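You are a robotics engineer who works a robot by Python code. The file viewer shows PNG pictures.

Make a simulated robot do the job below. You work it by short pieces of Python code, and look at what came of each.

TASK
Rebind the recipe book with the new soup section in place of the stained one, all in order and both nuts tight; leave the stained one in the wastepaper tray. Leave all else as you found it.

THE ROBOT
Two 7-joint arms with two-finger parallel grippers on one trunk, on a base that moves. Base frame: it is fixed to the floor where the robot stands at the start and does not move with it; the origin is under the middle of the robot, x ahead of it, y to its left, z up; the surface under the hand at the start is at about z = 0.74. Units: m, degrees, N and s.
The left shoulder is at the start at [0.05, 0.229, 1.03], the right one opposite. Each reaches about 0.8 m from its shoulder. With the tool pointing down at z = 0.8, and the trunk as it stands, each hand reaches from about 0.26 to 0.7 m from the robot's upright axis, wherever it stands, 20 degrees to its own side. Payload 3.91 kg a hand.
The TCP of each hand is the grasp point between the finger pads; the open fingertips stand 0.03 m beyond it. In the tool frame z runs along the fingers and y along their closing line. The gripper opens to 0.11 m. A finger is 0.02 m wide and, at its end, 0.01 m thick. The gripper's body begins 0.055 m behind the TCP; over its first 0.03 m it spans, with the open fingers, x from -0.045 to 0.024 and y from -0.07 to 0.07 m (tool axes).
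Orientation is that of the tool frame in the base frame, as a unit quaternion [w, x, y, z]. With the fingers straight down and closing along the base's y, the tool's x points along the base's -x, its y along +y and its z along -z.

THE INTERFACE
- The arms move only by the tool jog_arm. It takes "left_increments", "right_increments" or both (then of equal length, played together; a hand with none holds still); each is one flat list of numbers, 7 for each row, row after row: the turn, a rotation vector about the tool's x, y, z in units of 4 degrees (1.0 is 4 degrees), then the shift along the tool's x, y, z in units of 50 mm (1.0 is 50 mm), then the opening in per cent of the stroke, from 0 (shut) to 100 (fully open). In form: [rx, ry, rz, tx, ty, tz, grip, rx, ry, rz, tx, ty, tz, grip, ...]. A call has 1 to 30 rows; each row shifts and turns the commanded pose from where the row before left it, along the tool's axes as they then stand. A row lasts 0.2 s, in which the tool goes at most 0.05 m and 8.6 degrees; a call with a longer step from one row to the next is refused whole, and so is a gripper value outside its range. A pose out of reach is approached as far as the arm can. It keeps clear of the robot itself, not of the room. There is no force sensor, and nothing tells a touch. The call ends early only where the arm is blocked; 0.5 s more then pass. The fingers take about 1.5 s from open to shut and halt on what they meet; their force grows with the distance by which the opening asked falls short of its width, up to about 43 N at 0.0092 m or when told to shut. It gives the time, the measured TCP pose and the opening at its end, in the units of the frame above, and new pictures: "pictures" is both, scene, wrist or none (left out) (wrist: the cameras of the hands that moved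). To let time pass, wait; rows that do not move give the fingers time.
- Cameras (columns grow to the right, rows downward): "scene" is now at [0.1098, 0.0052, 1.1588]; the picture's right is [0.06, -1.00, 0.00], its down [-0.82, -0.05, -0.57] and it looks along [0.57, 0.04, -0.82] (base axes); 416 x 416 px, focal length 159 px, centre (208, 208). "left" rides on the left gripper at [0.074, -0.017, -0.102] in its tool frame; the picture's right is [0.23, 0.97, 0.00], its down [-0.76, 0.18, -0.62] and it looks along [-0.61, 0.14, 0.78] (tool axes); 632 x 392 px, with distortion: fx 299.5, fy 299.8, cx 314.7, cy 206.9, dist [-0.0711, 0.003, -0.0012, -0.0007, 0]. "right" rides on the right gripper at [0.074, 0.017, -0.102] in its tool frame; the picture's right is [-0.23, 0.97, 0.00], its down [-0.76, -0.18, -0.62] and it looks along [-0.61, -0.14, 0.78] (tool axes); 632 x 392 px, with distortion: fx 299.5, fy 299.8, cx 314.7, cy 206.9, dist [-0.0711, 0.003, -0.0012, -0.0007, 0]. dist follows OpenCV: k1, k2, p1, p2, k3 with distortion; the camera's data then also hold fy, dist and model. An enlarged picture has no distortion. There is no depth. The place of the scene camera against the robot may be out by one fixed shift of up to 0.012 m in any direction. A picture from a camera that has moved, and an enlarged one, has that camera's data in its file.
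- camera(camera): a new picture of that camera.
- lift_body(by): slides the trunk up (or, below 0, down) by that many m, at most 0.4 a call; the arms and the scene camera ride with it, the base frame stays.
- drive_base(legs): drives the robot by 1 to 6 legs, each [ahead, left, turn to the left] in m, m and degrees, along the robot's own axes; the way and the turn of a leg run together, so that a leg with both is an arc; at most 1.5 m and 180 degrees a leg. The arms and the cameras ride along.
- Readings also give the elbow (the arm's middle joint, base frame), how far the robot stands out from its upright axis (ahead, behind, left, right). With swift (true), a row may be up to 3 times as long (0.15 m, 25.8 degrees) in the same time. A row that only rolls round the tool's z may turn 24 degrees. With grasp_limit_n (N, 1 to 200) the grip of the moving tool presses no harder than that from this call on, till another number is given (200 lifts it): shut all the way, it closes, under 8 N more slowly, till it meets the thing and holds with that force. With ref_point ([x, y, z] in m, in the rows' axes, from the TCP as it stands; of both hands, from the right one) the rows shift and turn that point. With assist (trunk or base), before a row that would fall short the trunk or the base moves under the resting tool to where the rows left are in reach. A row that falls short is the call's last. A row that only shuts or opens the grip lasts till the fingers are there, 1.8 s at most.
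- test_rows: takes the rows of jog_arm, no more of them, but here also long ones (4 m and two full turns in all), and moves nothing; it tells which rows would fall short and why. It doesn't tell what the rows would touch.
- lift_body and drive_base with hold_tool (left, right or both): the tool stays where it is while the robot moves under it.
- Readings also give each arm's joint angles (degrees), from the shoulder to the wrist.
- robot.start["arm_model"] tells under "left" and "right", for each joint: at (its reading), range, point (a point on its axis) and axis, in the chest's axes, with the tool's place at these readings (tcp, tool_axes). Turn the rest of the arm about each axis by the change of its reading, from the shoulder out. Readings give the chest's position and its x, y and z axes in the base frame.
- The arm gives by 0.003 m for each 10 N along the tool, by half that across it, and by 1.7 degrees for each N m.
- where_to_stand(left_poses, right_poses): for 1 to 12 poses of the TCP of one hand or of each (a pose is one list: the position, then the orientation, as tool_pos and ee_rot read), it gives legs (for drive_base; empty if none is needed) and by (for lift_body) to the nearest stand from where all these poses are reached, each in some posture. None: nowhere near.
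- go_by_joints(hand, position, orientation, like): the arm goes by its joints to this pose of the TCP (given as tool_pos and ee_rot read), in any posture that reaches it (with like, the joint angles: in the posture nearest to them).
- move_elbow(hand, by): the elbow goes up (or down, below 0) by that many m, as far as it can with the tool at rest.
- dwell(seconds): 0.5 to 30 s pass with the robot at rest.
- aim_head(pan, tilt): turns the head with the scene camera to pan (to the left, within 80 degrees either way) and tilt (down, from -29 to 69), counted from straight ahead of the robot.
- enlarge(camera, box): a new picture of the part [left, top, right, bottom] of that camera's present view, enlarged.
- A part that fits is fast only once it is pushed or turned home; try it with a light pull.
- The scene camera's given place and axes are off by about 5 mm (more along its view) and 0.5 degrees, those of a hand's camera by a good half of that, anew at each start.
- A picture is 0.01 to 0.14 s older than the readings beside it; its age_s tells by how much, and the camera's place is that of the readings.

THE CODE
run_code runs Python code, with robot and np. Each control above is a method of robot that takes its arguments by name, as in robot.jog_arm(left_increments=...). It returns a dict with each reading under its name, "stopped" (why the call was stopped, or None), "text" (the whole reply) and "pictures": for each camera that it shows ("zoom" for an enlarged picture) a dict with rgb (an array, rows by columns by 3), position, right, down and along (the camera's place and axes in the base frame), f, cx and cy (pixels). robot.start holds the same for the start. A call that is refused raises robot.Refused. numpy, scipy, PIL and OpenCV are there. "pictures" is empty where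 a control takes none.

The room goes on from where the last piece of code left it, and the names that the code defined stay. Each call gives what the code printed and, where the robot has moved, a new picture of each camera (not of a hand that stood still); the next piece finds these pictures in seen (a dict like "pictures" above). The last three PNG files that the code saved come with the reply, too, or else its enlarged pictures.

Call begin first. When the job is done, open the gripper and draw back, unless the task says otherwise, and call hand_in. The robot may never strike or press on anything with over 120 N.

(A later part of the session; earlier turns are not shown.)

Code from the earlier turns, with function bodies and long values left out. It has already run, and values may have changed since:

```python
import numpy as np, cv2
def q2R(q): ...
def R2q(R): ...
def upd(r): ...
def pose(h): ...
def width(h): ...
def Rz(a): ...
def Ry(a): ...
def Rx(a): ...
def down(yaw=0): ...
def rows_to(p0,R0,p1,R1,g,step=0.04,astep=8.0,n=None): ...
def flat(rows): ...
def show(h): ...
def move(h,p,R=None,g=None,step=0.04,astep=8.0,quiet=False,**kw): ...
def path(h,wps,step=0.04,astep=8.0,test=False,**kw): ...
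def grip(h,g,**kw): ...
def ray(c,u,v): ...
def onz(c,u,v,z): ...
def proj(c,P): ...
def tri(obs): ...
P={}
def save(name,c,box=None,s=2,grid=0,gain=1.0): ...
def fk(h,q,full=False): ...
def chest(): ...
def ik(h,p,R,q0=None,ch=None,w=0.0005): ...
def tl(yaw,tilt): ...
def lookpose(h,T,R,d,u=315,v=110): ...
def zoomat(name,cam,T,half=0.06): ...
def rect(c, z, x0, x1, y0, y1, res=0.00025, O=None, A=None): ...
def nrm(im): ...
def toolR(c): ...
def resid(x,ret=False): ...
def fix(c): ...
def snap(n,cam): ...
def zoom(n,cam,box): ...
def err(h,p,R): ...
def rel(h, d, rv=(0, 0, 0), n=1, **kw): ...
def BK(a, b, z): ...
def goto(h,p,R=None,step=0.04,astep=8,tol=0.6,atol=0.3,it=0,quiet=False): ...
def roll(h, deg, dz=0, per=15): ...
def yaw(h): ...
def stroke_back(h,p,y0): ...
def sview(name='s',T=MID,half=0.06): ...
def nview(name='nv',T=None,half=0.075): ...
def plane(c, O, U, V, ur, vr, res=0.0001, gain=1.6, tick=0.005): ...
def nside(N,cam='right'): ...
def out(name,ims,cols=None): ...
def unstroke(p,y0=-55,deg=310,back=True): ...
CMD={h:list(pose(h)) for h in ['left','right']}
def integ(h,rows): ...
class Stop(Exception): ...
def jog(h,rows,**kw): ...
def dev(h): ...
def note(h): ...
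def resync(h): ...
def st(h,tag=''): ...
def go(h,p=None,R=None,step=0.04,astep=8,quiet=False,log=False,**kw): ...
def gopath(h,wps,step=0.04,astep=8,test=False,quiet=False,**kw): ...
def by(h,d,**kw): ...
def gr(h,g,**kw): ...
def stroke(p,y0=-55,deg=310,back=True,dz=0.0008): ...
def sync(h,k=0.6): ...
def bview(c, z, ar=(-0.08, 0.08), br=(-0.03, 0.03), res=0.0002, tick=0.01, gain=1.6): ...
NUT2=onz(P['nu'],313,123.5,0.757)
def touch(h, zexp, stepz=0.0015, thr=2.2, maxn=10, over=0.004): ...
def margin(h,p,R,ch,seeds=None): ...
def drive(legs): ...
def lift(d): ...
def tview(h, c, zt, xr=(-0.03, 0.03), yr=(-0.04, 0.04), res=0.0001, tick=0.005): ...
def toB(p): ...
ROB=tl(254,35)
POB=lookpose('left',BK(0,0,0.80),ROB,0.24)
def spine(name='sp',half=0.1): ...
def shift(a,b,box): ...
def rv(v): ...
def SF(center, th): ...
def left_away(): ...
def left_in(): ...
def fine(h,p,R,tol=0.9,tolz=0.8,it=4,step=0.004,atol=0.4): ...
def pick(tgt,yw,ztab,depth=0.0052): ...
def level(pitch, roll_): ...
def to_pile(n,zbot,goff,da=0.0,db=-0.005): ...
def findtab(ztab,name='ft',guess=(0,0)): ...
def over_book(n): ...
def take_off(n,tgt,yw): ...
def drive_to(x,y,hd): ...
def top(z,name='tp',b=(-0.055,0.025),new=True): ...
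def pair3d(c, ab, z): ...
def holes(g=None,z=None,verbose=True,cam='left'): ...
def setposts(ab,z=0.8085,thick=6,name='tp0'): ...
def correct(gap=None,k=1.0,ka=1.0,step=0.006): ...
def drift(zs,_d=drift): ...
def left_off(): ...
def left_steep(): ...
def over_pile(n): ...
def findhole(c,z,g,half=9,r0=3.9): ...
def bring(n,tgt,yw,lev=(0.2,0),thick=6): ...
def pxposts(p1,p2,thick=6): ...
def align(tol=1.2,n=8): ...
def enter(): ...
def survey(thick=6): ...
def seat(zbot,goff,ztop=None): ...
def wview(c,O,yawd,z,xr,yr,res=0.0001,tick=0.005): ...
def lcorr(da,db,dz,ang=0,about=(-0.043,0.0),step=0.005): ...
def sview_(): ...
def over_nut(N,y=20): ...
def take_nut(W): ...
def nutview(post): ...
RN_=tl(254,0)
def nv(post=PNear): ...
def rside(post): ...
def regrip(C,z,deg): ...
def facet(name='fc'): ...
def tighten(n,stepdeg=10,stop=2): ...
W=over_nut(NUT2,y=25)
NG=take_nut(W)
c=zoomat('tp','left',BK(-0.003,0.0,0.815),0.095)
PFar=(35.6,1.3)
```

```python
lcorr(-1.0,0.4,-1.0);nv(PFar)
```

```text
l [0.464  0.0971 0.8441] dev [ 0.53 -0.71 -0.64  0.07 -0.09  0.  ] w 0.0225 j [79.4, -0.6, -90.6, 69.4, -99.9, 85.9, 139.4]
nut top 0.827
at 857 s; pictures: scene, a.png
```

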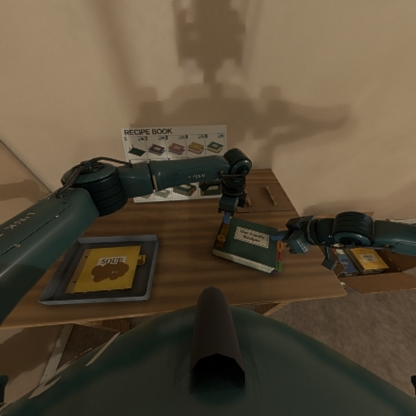

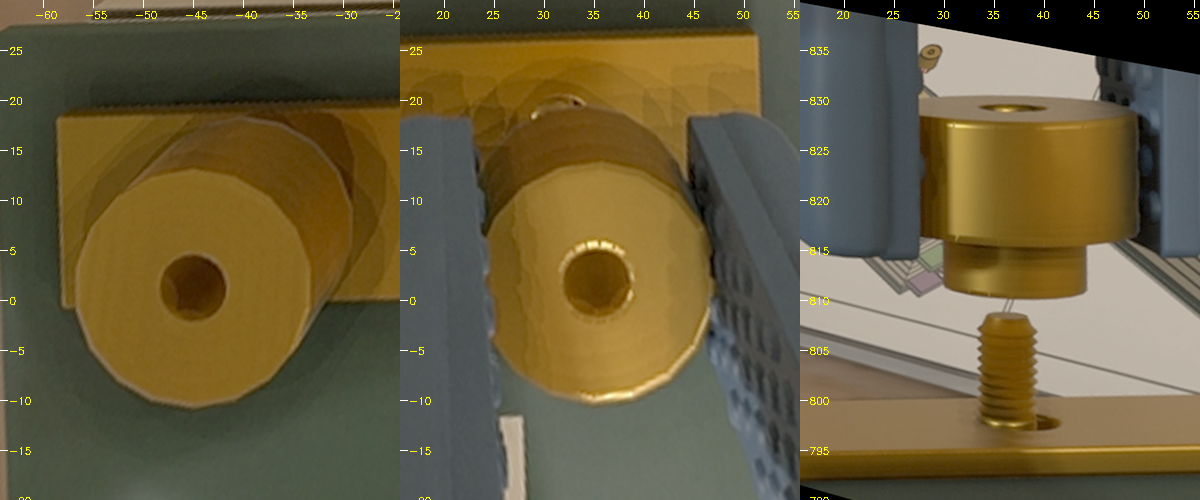

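```python
lcorr(-0.3,0.4,-5,step=0.0015);nv(PFar)
```

```text
l [0.4635 0.0972 0.8416] dev [ 0.21 -1.08  1.86  0.07 -0.09  0.  ] w 0.0225 j [79.0, -0.5, -90.9, 69.6, -100.3, 85.5, 139.6]
nut top 0.8245
at 858 s; pictures: scene, left, a.png
```

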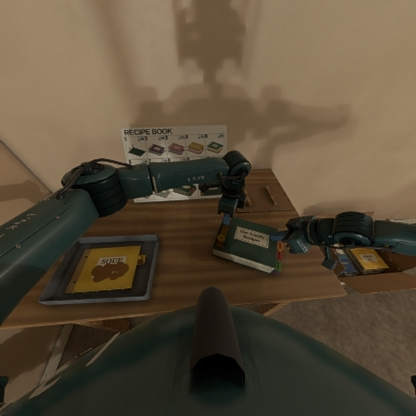

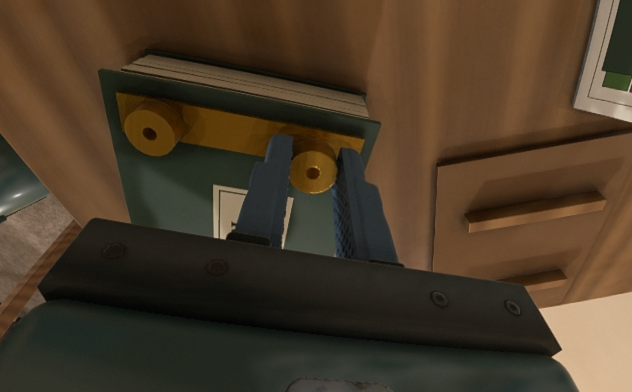

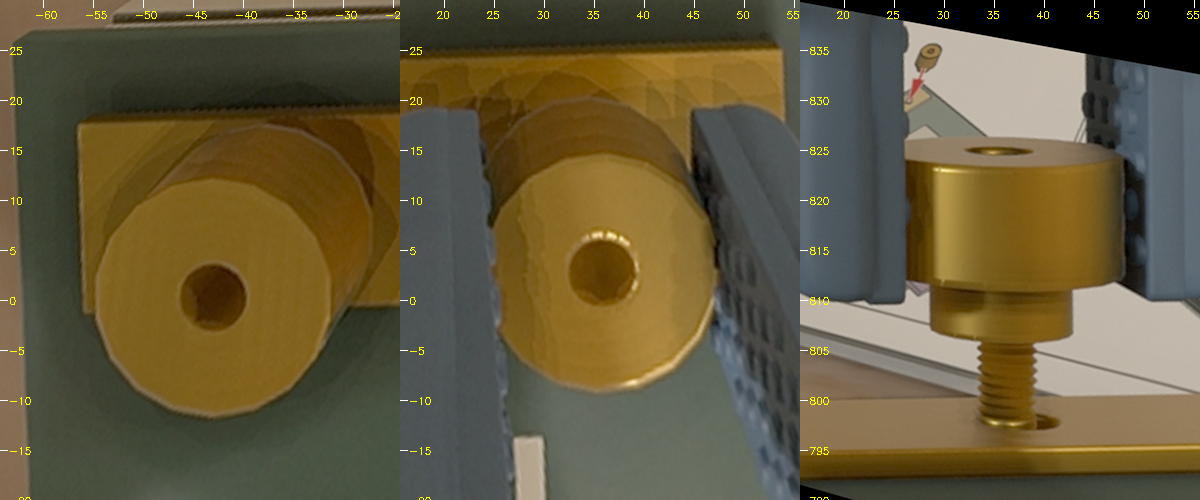

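```python
lcorr(0.3,0,-3,step=0.001)
touch('left',0.8362,thr=1.2,over=0.002,stepz=0.001)
ims=[rside(PFar)];pts=[]
for i in range(3):
    roll('left',-100,dz=-0.0003,per=12);st('left');pts.append(pose('left')[0][:2])
C2=np.mean(pts,0);print(C2)
regrip(C2,0.8345,300);ims.append(rside(PFar))
out('a',ims)
```

```text
l [0.4629 0.0985 0.8375] dev [-0.68  0.31  0.76 -0.14  0.19  0.1 ] w 0.0225 j [78.6, -0.6, -90.9, 69.0, -100.2, 85.3, 139.1]
touch [(0.8373, 1.6)]
 l [0.465  0.0973 0.837 ] dev [ 1.42 -0.89  1.56  0.15  0.04  0.18] w 0.0223 j [81.0, -1.0, -94.7, 68.7, -96.9, 82.7, 39.6]
 l [0.4645 0.0973 0.8368] dev [ 0.92 -0.89  1.66 -0.23  0.14  0.1 ] w 0.0223 j [82.5, -1.0, -97.1, 68.9, -94.4, 80.8, -60.3]
 l [0.4642 0.0987 0.8344] dev [ 0.62  0.51 -0.44 -0.03  0.2   0.51] w 0.0223 j [83.6, -1.3, -98.7, 68.7, -92.9, 79.9, -159.9]
[0.4646 0.0978]
fine [0.464  0.0981 0.8339] [ 0.6 -0.3  0.6] [ 0.09  0.07 -0.06] 1
at 872 s; pictures: scene, left, a.png
```

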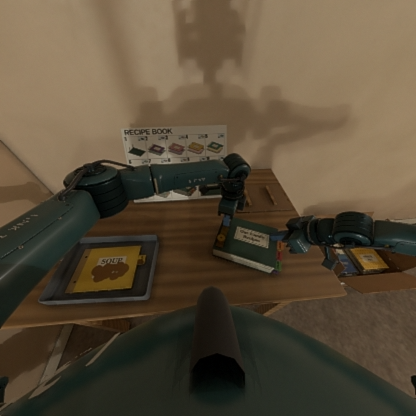

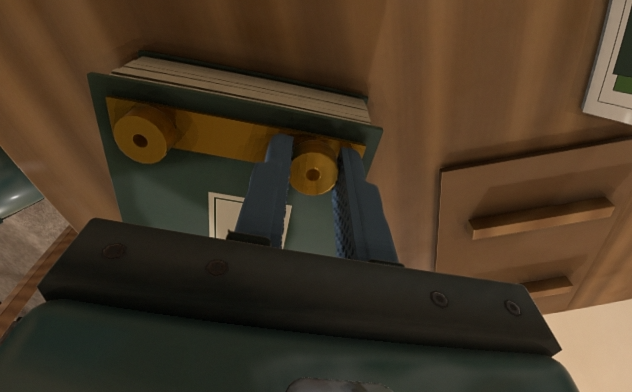

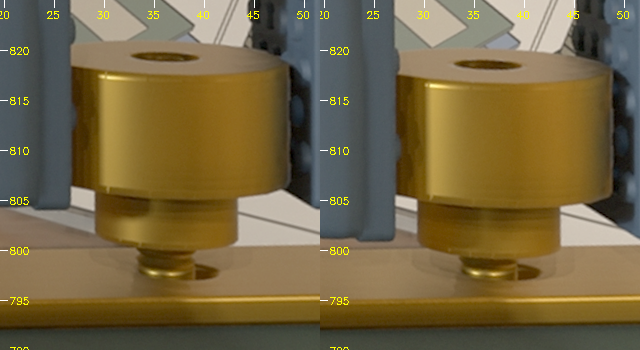

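```python
ims=[]
for z in (0.834,0.8335,0.833):
    by('left',[0,0,-0.0006],quiet=True);roll('left',-300,dz=-0.0008,per=15);st('left')
    regrip(C2,z,300);ims.append(rside(PFar))
out('a',ims)
```

```text
l [0.464  0.0969 0.8322] dev [-0.57 -0.87 -0.9  -0.04 -0.11  0.1 ] w 0.0223 j [83.5, -1.4, -99.2, 68.5, -92.8, 79.3, -160.4]
fine [0.4649 0.0982 0.833 ] [-0.3 -0.4  1. ] [0.09 0.07 0.26] 1
 l [0.4634 0.0985 0.8332] dev [-1.17  0.73  0.6   0.2   0.17  0.2 ] w 0.022 j [83.5, -1.3, -99.3, 68.5, -92.7, 79.3, -160.3]
fine [0.4652 0.0985 0.8334] [-0.6 -0.7  0.1] [-0.18 -0.14 -0.15] 1
 l [0.4657 0.0983 0.8343] dev [ 1.13  0.53  2.2   0.04  0.11 -0.16] w 0.0224 j [83.6, -1.5, -99.3, 68.3, -92.6, 79.3, -160.7]
fine [0.4641 0.0986 0.8324] [ 0.5 -0.8  0.6] [ 0.07 -0.09  0.1 ] 1
at 903 s; pictures: scene, a.png
```

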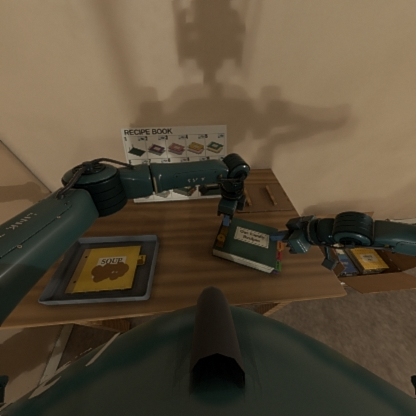

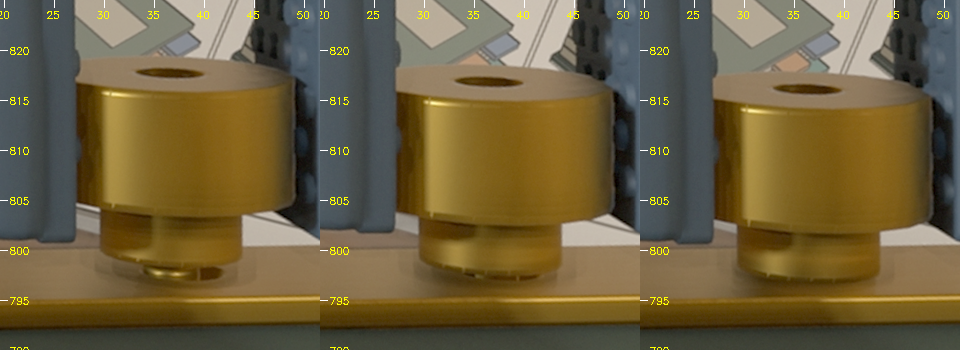

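```python
by('left',[0,0,-0.0005],quiet=True)
roll('left',-120,dz=-0.0003,per=8);st('left')
def tighten(n,stepdeg=8,stop=3):
    ph0,_=facet();slips=0;tot=0
    for i in range(n):
        roll('left',-stepdeg,per=4);tot+=stepdeg
        ph,v=facet();d=(ph-ph0+15)%22.5-15;ph0=ph
        print(tot,'phase %.1f slip %.1f'%(ph,d),np.round(dev('left'),2),width('left'))
        slips=slips+1 if d<-4 else 0
        if slips>=stop: break
    return tot
tot=tighten(23)
out('a',[rside(PFar),facet()[1]]);st('left');st('right')
```

```text
l [0.4643 0.0984 0.8324] dev [-0.27  0.63  0.2  -0.    0.   -0.05] w 0.0223 j [81.7, -1.2, -96.5, 68.4, -95.3, 81.2, 19.3]
8 phase 4.0 slip 1.0 [-0.37  0.73  0.2  -0.1   0.05 -0.  ] 0.0223
16 phase 4.5 slip 0.5 [-0.47  0.73  0.2  -0.16 -0.04 -0.01] 0.0223
24 phase 6.5 slip 2.0 [-0.47  0.73  0.2  -0.25  0.04  0.11] 0.0223
32 phase 6.5 slip 0.0 [-0.47  0.73  0.1  -0.02  0.16  0.09] 0.0223
40 phase 6.5 slip 0.0 [-0.57  0.73  0.1  -0.08  0.08 -0.03] 0.0223
48 phase 4.5 slip -2.0 [-0.57  0.73  0.1  -0.16  0.01 -0.13] 0.0223
56 phase 5.0 slip 0.5 [-0.57  0.73  0.1  -0.07  0.09 -0.02] 0.0223
64 phase 0.0 slip -5.0 [-0.57  0.73  0.   -0.    0.   -0.04] 0.0223
72 phase 8.5 slip -14.0 [-0.67  0.73  0.    0.04  0.16  0.01] 0.0223
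80 phase 0.5 slip -8.0 [-0.67  0.73  0.   -0.05  0.1   0.  ] 0.0223
 l [0.4639 0.0985 0.8322] dev [-0.67  0.73  0.   -0.05  0.1   0.  ] w 0.0223 j [82.7, -1.1, -98.0, 68.6, -93.8, 80.1, -60.4]
 r [ 0.4017 -0.0625  0.8261] dev [ 0.49  1.92  4.95  0.43 -0.23  0.17] w 0.0 j [76.5, 74.9, -105.7, 126.5, -122.5, 34.3, -161.7]
at 914 s; pictures: scene, left, a.png
```

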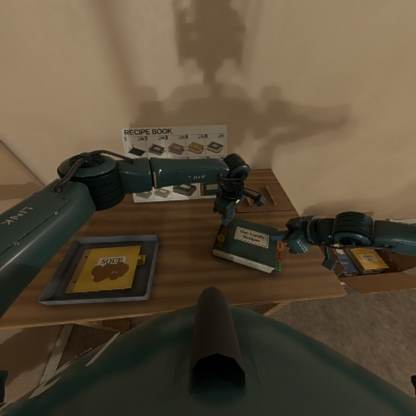

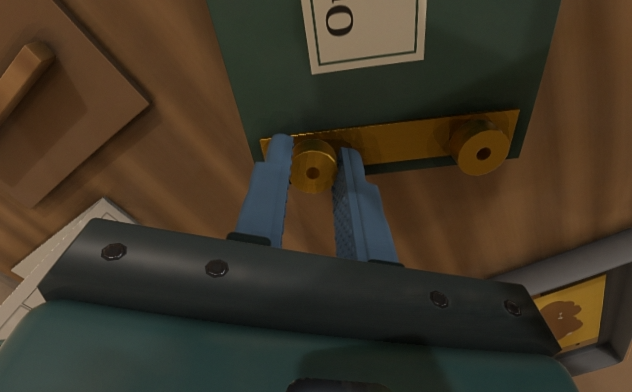

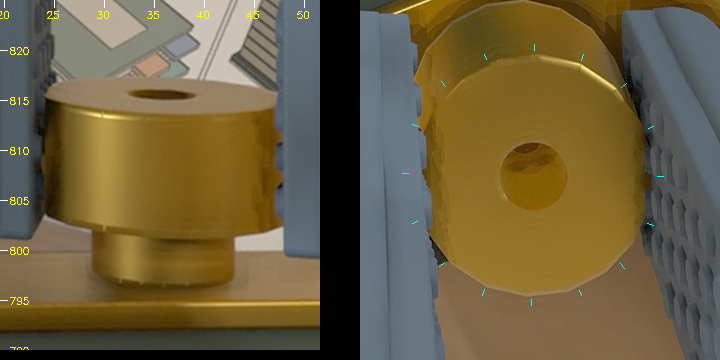

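```python
def tighten(n,stepdeg=8,stop=4,keep=None):
    ph0,_=facet();slips=0;tot=0
    for i in range(n):
        roll('left',-stepdeg,per=4);tot+=stepdeg
        ph,v=facet();d=(ph-ph0+15)%22.5-15;ph0=ph
        if keep is not None: keep.append(v)
        print(tot,'phase %.1f slip %.1f'%(ph,d),np.round(dev('left'),2),width('left'))
        slips=slips+1 if -12<d<-4 else 0
        if slips>=stop: break
    return tot
K=[];tot=tighten(12,keep=K)
out('a',K[-4:]);st('left')
```

```text
8 phase 1.0 slip 0.5 [-0.77  0.83  0.   -0.    0.    0.05] 0.0223
16 phase 0.0 slip -1.0 [-0.77  0.83  0.    0.07  0.15 -0.08] 0.0223
24 phase 0.5 slip 0.5 [-0.77  0.83  0.   -0.03  0.11 -0.09] 0.0223
32 phase 4.0 slip 3.5 [-0.77  0.83 -0.1   0.09  0.13  0.15] 0.0223
40 phase 2.0 slip -2.0 [-0.67  0.83 -0.1   0.09  0.24  0.25] 0.0223
48 phase 4.5 slip 2.5 [-0.67  0.83 -0.1   0.1   0.35 -0.04] 0.0223
56 phase 0.0 slip -4.5 [-0.67  0.83 -0.1   0.    0.11  0.05] 0.0223
64 phase 6.5 slip 6.5 [-0.67  0.93 -0.1  -0.1   0.12  0.02] 0.0223
72 phase 6.5 slip 0.0 [-0.67  0.93 -0.1   0.02  0.11  0.05] 0.0223
80 phase 5.5 slip -1.0 [-0.57  1.03 -0.2  -0.11  0.03  0.12] 0.0223
88 phase 6.5 slip 1.0 [-0.57  1.03 -0.2   0.03  0.11  0.28] 0.0223
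96 phase 6.5 slip 0.0 [-0.57  1.03 -0.2   0.04  0.11  0.16] 0.0223
 l [0.464  0.0988 0.832 ] dev [-0.57  1.03 -0.2   0.04  0.11  0.16] w 0.0223 j [83.5, -1.2, -99.3, 68.6, -92.6, 79.2, -156.3]
at 922 s; pictures: scene, left, a.png
```

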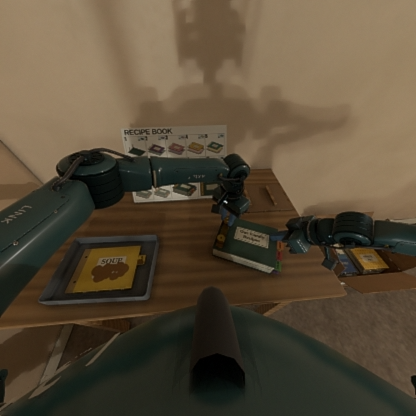

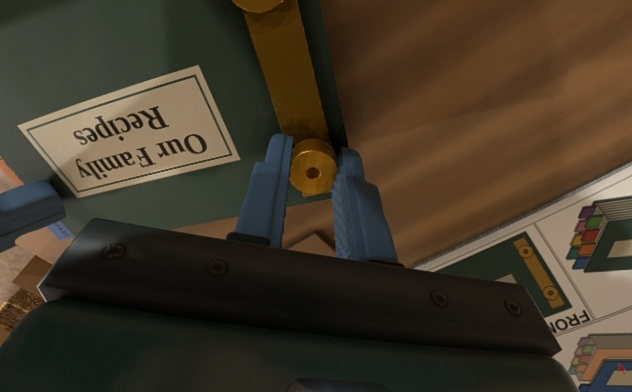

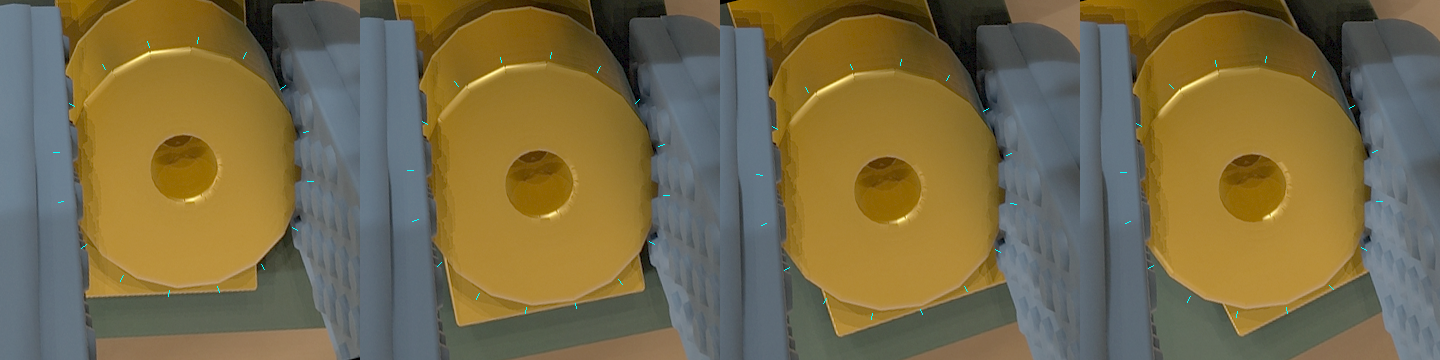

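```python
GEO=dict(P['fc'])
_zoom2=zoom
import types
def facet(name='fc',_f=facet):
    global zoom
    def z(n,cam,box):
        c=_zoom2(n,cam,box);g=dict(GEO);g['rgb']=c['rgb'];return g
    zoom=z
    try: return _f(name)
    finally: zoom=_zoom2
regrip(C2,0.832,296);v0=rside(PFar)
K=[];tot=tighten(25,keep=K)
out('a',[v0]+K[-3:]);st('left')
```

```text
fine [0.4641 0.097  0.8326] [ 0.5  0.8 -0.6] [-0.34 -0.12  0.42] 1
8 phase 21.0 slip 0.0 [-0.87 -0.57  0.8   0.29  0.19  0.01] 0.0224
16 phase 20.5 slip -0.5 [-0.87 -0.57  0.8   0.27 -0.25  0.15] 0.0224
24 phase 18.5 slip -2.0 [-0.97 -0.77  0.8   0.26 -0.01  0.41] 0.0225
32 phase 8.5 slip -10.0 [ 0.33  0.03  1.2   0.11  0.04 -0.16] 0.0229
40 phase 22.0 slip -9.0 [-1.57 -0.97  1.2   0.18 -0.19 -0.03] 0.0225
48 phase 16.5 slip -5.5 [-1.57 -0.97  1.3   0.25 -0.06  0.6 ] 0.0224
56 phase 8.5 slip -8.0 [-1.67 -0.87  1.3   0.24 -0.08  0.42] 0.0226
 l [0.4629 0.0969 0.8333] dev [-1.67 -0.87  1.3   0.24 -0.08  0.42] w 0.0226 j [80.5, -1.1, -94.7, 68.6, -97.3, 82.6, 83.9]
at 933 s; pictures: scene, left, a.png
```

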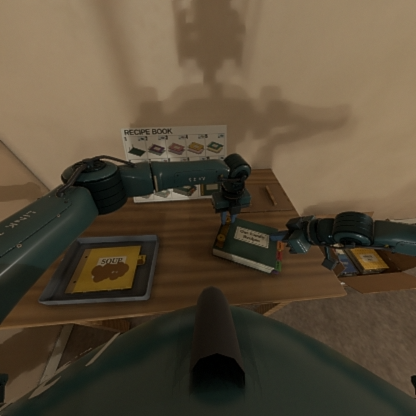

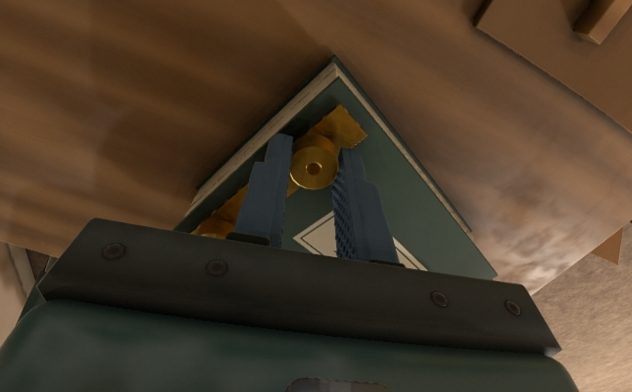

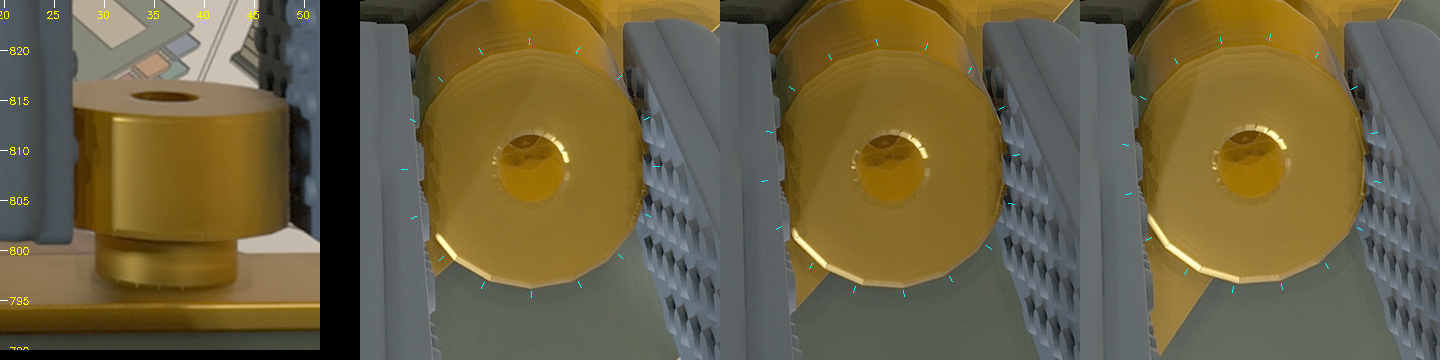

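```python
tot=tighten(3,stop=9)
gr('left',36);by('left',[0,0,0.03],step=0.01,quiet=True);sync('left')
roll('left',254-(yaw('left')%360),per=20);sync('left',0.4)
go('left',[0.3868,0.1175,0.862],tl(254,0));sync('left')
c=zoomat('tp','left',BK(-0.044,0,0.815),0.04)
q,v=findhole(c,0.815,(-44,0),half=8,r0=3.3);C1n=BK(q[0]/1000,q[1]/1000,0.832);print(C1n)
fine('left',C1n+[0,0,0.008],tl(254,0),step=0.01)
fine('left',C1n,tl(254,0),it=2)
gr('left',0);st('left')
K=[];tot=tighten(14,keep=K);out('a',[v]+K[-3:])
```

```text
8 phase 19.5 slip -11.5 [-1.47 -0.87  1.4   0.25 -0.21 -0.02] 0.0226
16 phase 12.5 slip -7.0 [ 1.63 -0.67 -0.2   0.46 -0.11  0.06] 0.0223
24 phase 22.0 slip -13.0 [ 2.03 -0.67 -0.3   0.34 -0.13  0.38] 0.0222
 l [0.3871 0.12   0.8637] dev [ 0.3   2.5   1.7   0.12 -0.34 -0.1 ] w 0.0394 j [81.9, 8.6, -92.9, 94.1, -98.6, 86.4, 154.9]
[0.3871 0.1191 0.832 ]
fine [0.3853 0.1196 0.8401] [ 1.8 -0.5 -0.1] [-0.05  0.25  0.01] 3
fine [0.3876 0.1183 0.8314] [-0.5  0.8  0.6] [-0.07  0.09  0.01] 1
 l [0.3876 0.1182 0.8317] dev [ 0.54 -0.9  -0.3   0.05 -0.25 -0.01] w 0.0226 j [79.1, 8.1, -95.1, 92.2, -101.3, 83.8, 154.1]
8 phase 15.0 slip -7.5 [ 0.64 -0.4  -0.3  -0.07 -0.32  0.43] 0.0225
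16 phase 5.0 slip -10.0 [ 0.54 -0.6  -0.2   0.06 -0.1   0.41] 0.0222
24 phase 19.5 slip -8.0 [ 0.14 -1.3  -0.2   0.1   0.05  0.67] 0.0226
32 phase 11.5 slip -8.0 [ 0.74 -0.4  -0.1  -0.04  0.11  0.56] 0.0228
at 949 s; pictures: scene, left, a.png
```

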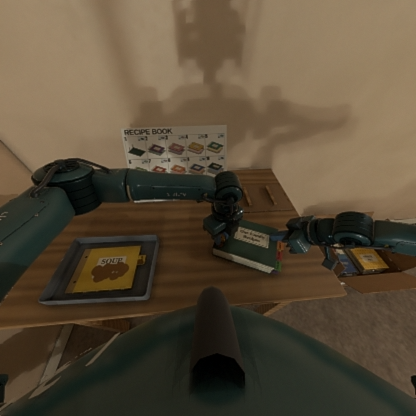

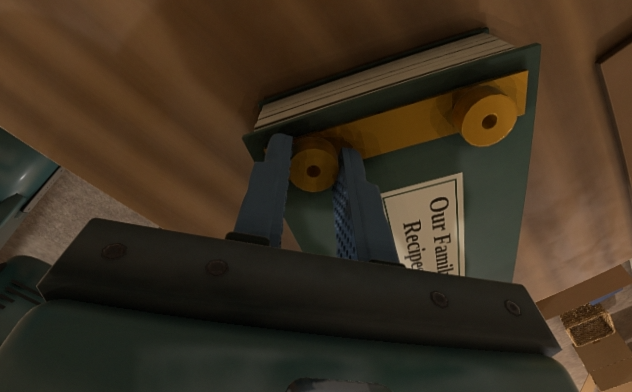

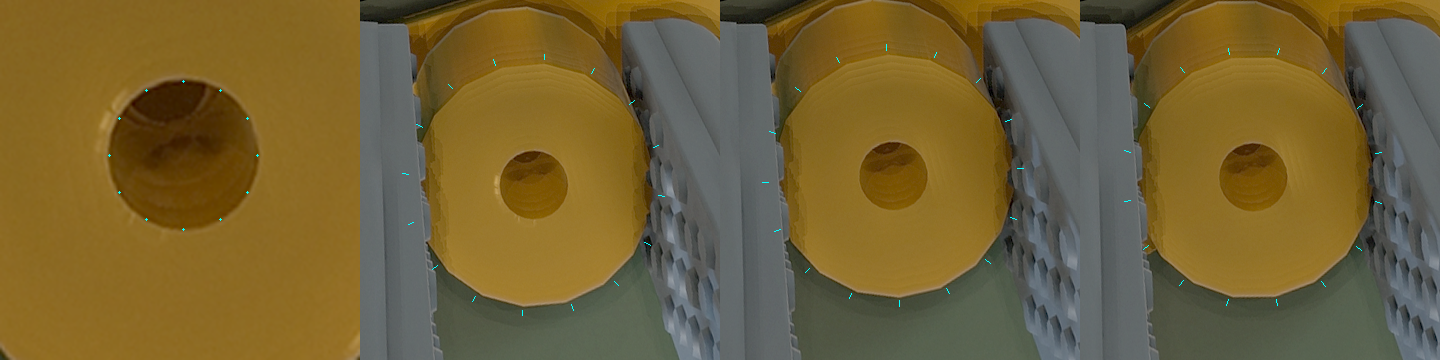

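```python
gr('left',40);by('left',[0,0,0.05],step=0.012,quiet=True);sync('left')
gr('left',100)
gopath('left',[(POB+[0,0.02,0.02],tl(254,20)),(POB+[0,0.03,-0.01],ROB)]);sync('left')
by('right',[0,0,0.025],step=0.008,quiet=True);sync('right',0.8)
by('right',[-0.01,-0.10,0.0],quiet=True);gr('right',100)
go('right',[0.345,-0.185,0.835],tl(52,38));sync('right')
c=zoomat('fin1','right',BK(0,-0.19,0.77),0.10)
save('a',np.ascontiguousarray(c['rgb'][::-1,::-1]),s=2,gain=1.5)
c=zoomat('fin2','left',BK(0,0,0.785),0.12)
save('b',np.ascontiguousarray(c['rgb'][::-1,::-1]),s=2,gain=1.5)
```

```text
l [0.4471 0.2116 0.8831] dev [ 0.15 -0.21 -1.   -0.06  0.15 -0.32] w 0.11 j [71.7, 31.6, -77.5, 86.5, -75.0, 73.9, 117.6]
 r [ 0.385  -0.1115  0.8438] dev [40.   73.5   8.8  -1.75  0.69 -2.41] w 0.1098 j [111.1, 82.9, -142.2, 128.2, -114.2, 28.1, -172.1]
at 959 s; pictures: scene, right, left, a.png, b.png
```

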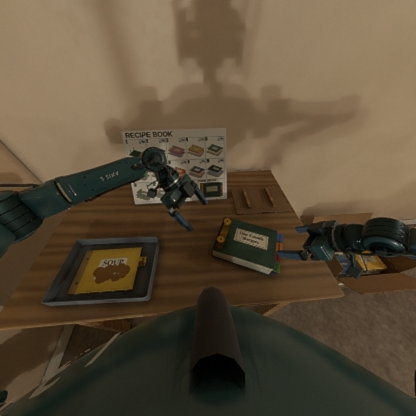

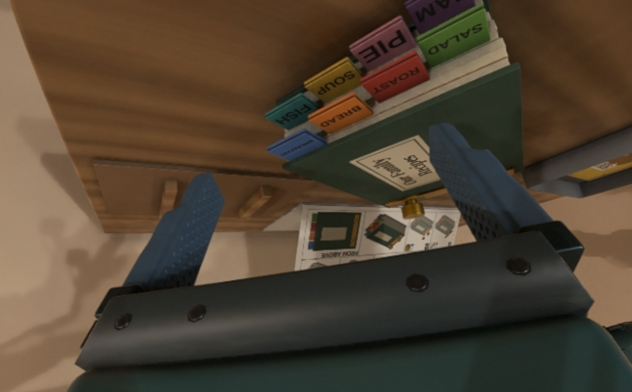

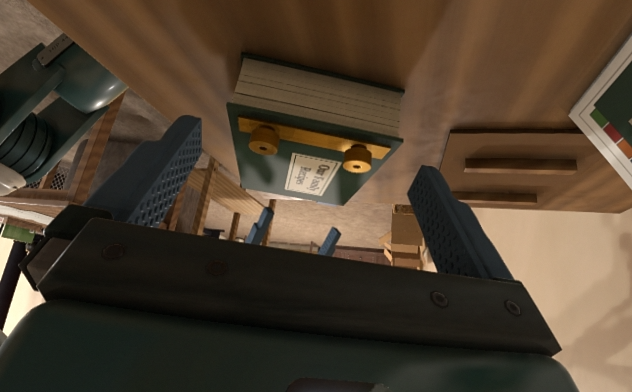

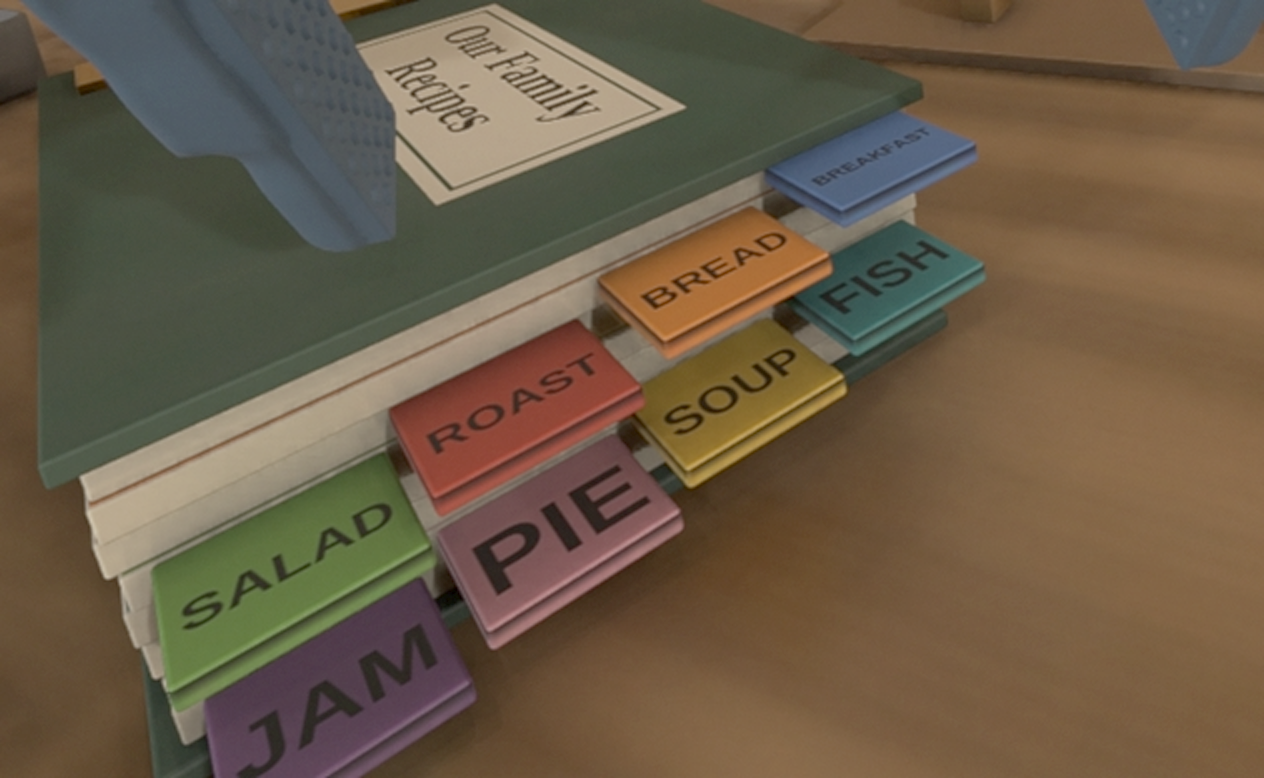

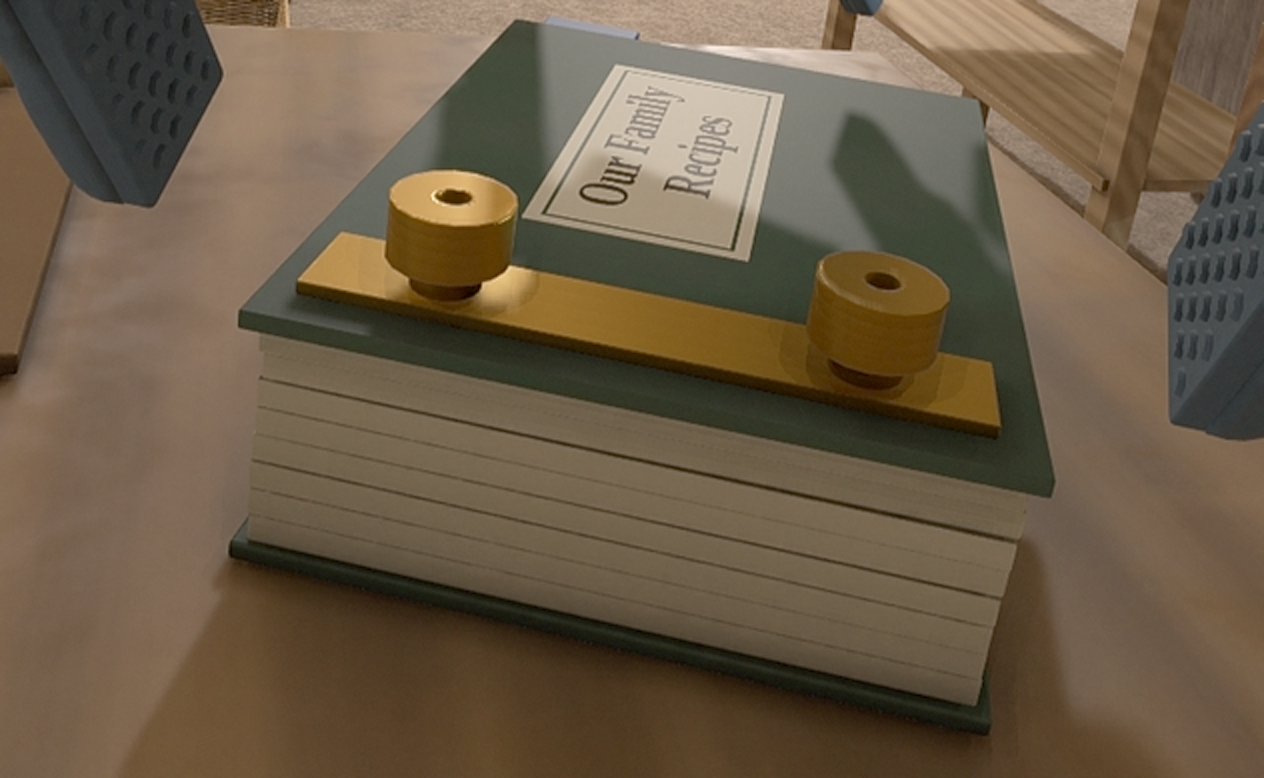

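```python
CMD['right']=list(pose('right'))
gopath('right',[([0.39,-0.11,0.90],tl(35,20)),([0.42,-0.18,0.97],tl(0,0))]);
gopath('left',[([0.42,0.32,0.95],tl(254,10)),([0.38,0.45,0.98],tl(200,0))]);
upd(robot.dwell(seconds=2));st('right');st('left')
c=snap('end','scene')
save('a',rect(c,0.741,0.1,0.9,-0.3,0.9,0.001),s=1,gain=1.3,grid=100)
zoom('e2','scene',[25,110,310,330]);save('b',P['e2'],s=2,gain=1.4)
```

```text
r [ 0.4233 -0.1774  0.9669] dev [ 3.3   2.6  -3.1   0.23 -0.11  0.  ] w 0.1098 j [118.1, 70.0, -117.6, 111.8, -81.7, 85.5, -135.7]
 l [0.381  0.4502 0.9791] dev [ 1.    0.2  -0.9  -0.   -0.   -0.19] w 0.11 j [87.7, 62.7, -78.3, 110.8, -87.6, 99.5, 62.9]
 r [ 0.4233 -0.1765  0.967 ] dev [ 3.3   3.5  -3.    0.11 -0.11  0.23] w 0.1098 j [118.1, 70.0, -116.6, 111.6, -81.3, 86.5, -136.0]
 l [0.3811 0.4497 0.979 ] dev [ 1.1  -0.3  -1.    0.11  0.02  0.04] w 0.11 j [87.8, 62.6, -78.4, 110.8, -87.6, 99.5, 63.1]
at 966 s; pictures: scene, right, left, a.png, b.png
```

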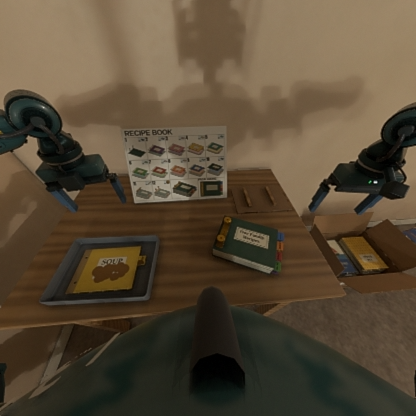

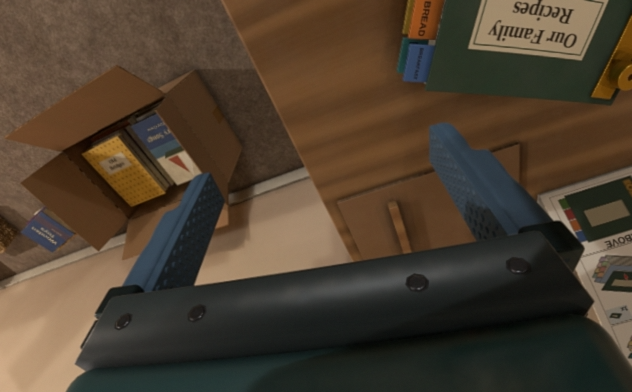

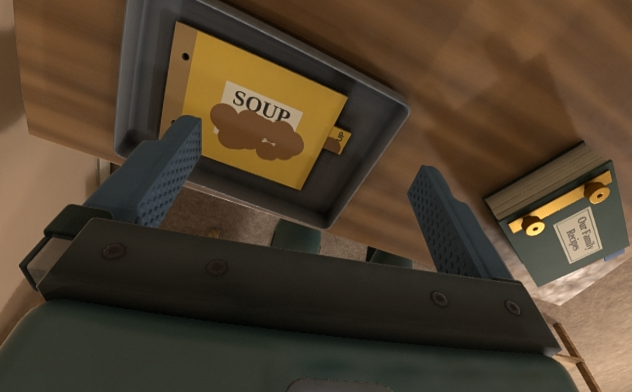

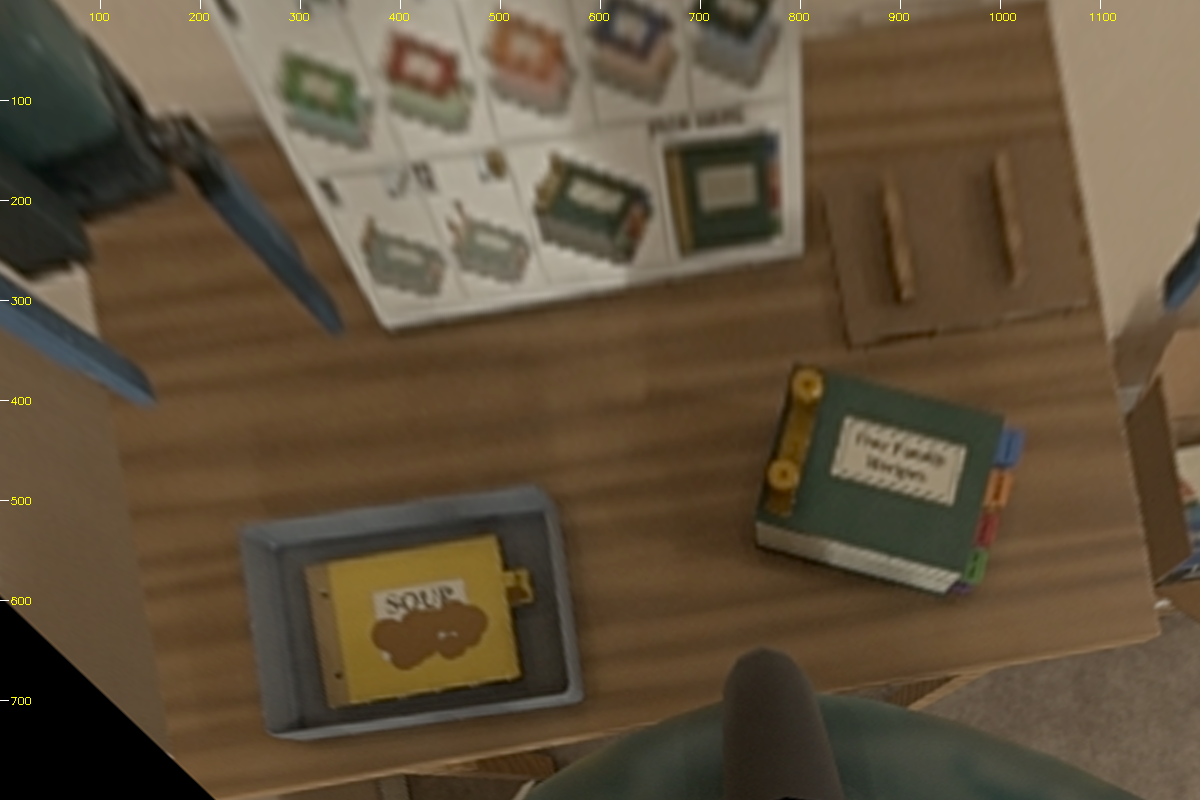

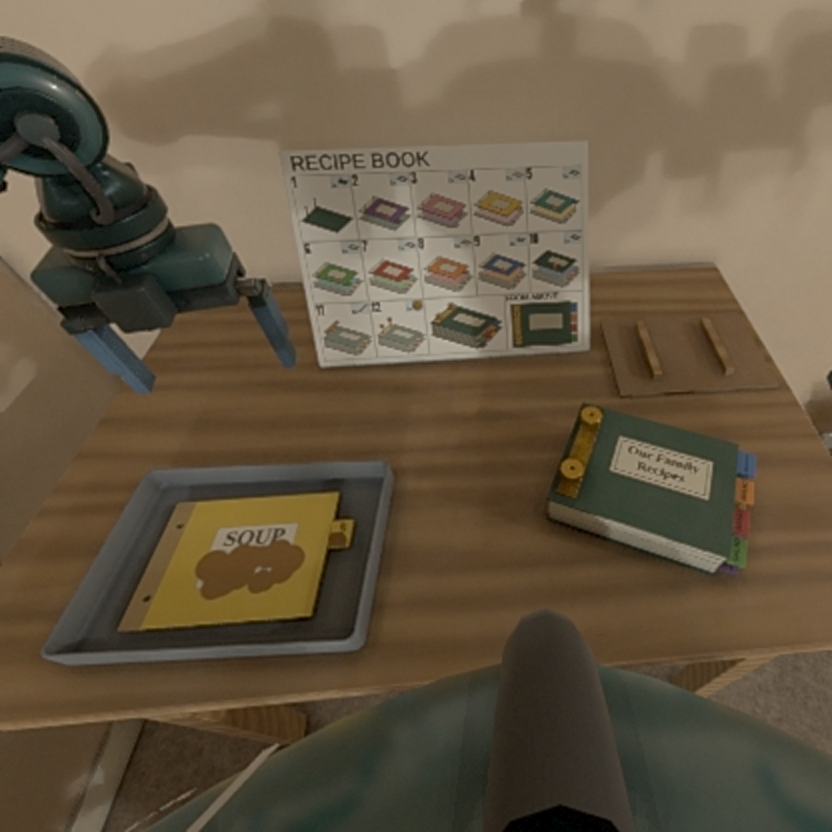

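Request:
hand_in()

```text
Handed in.
```

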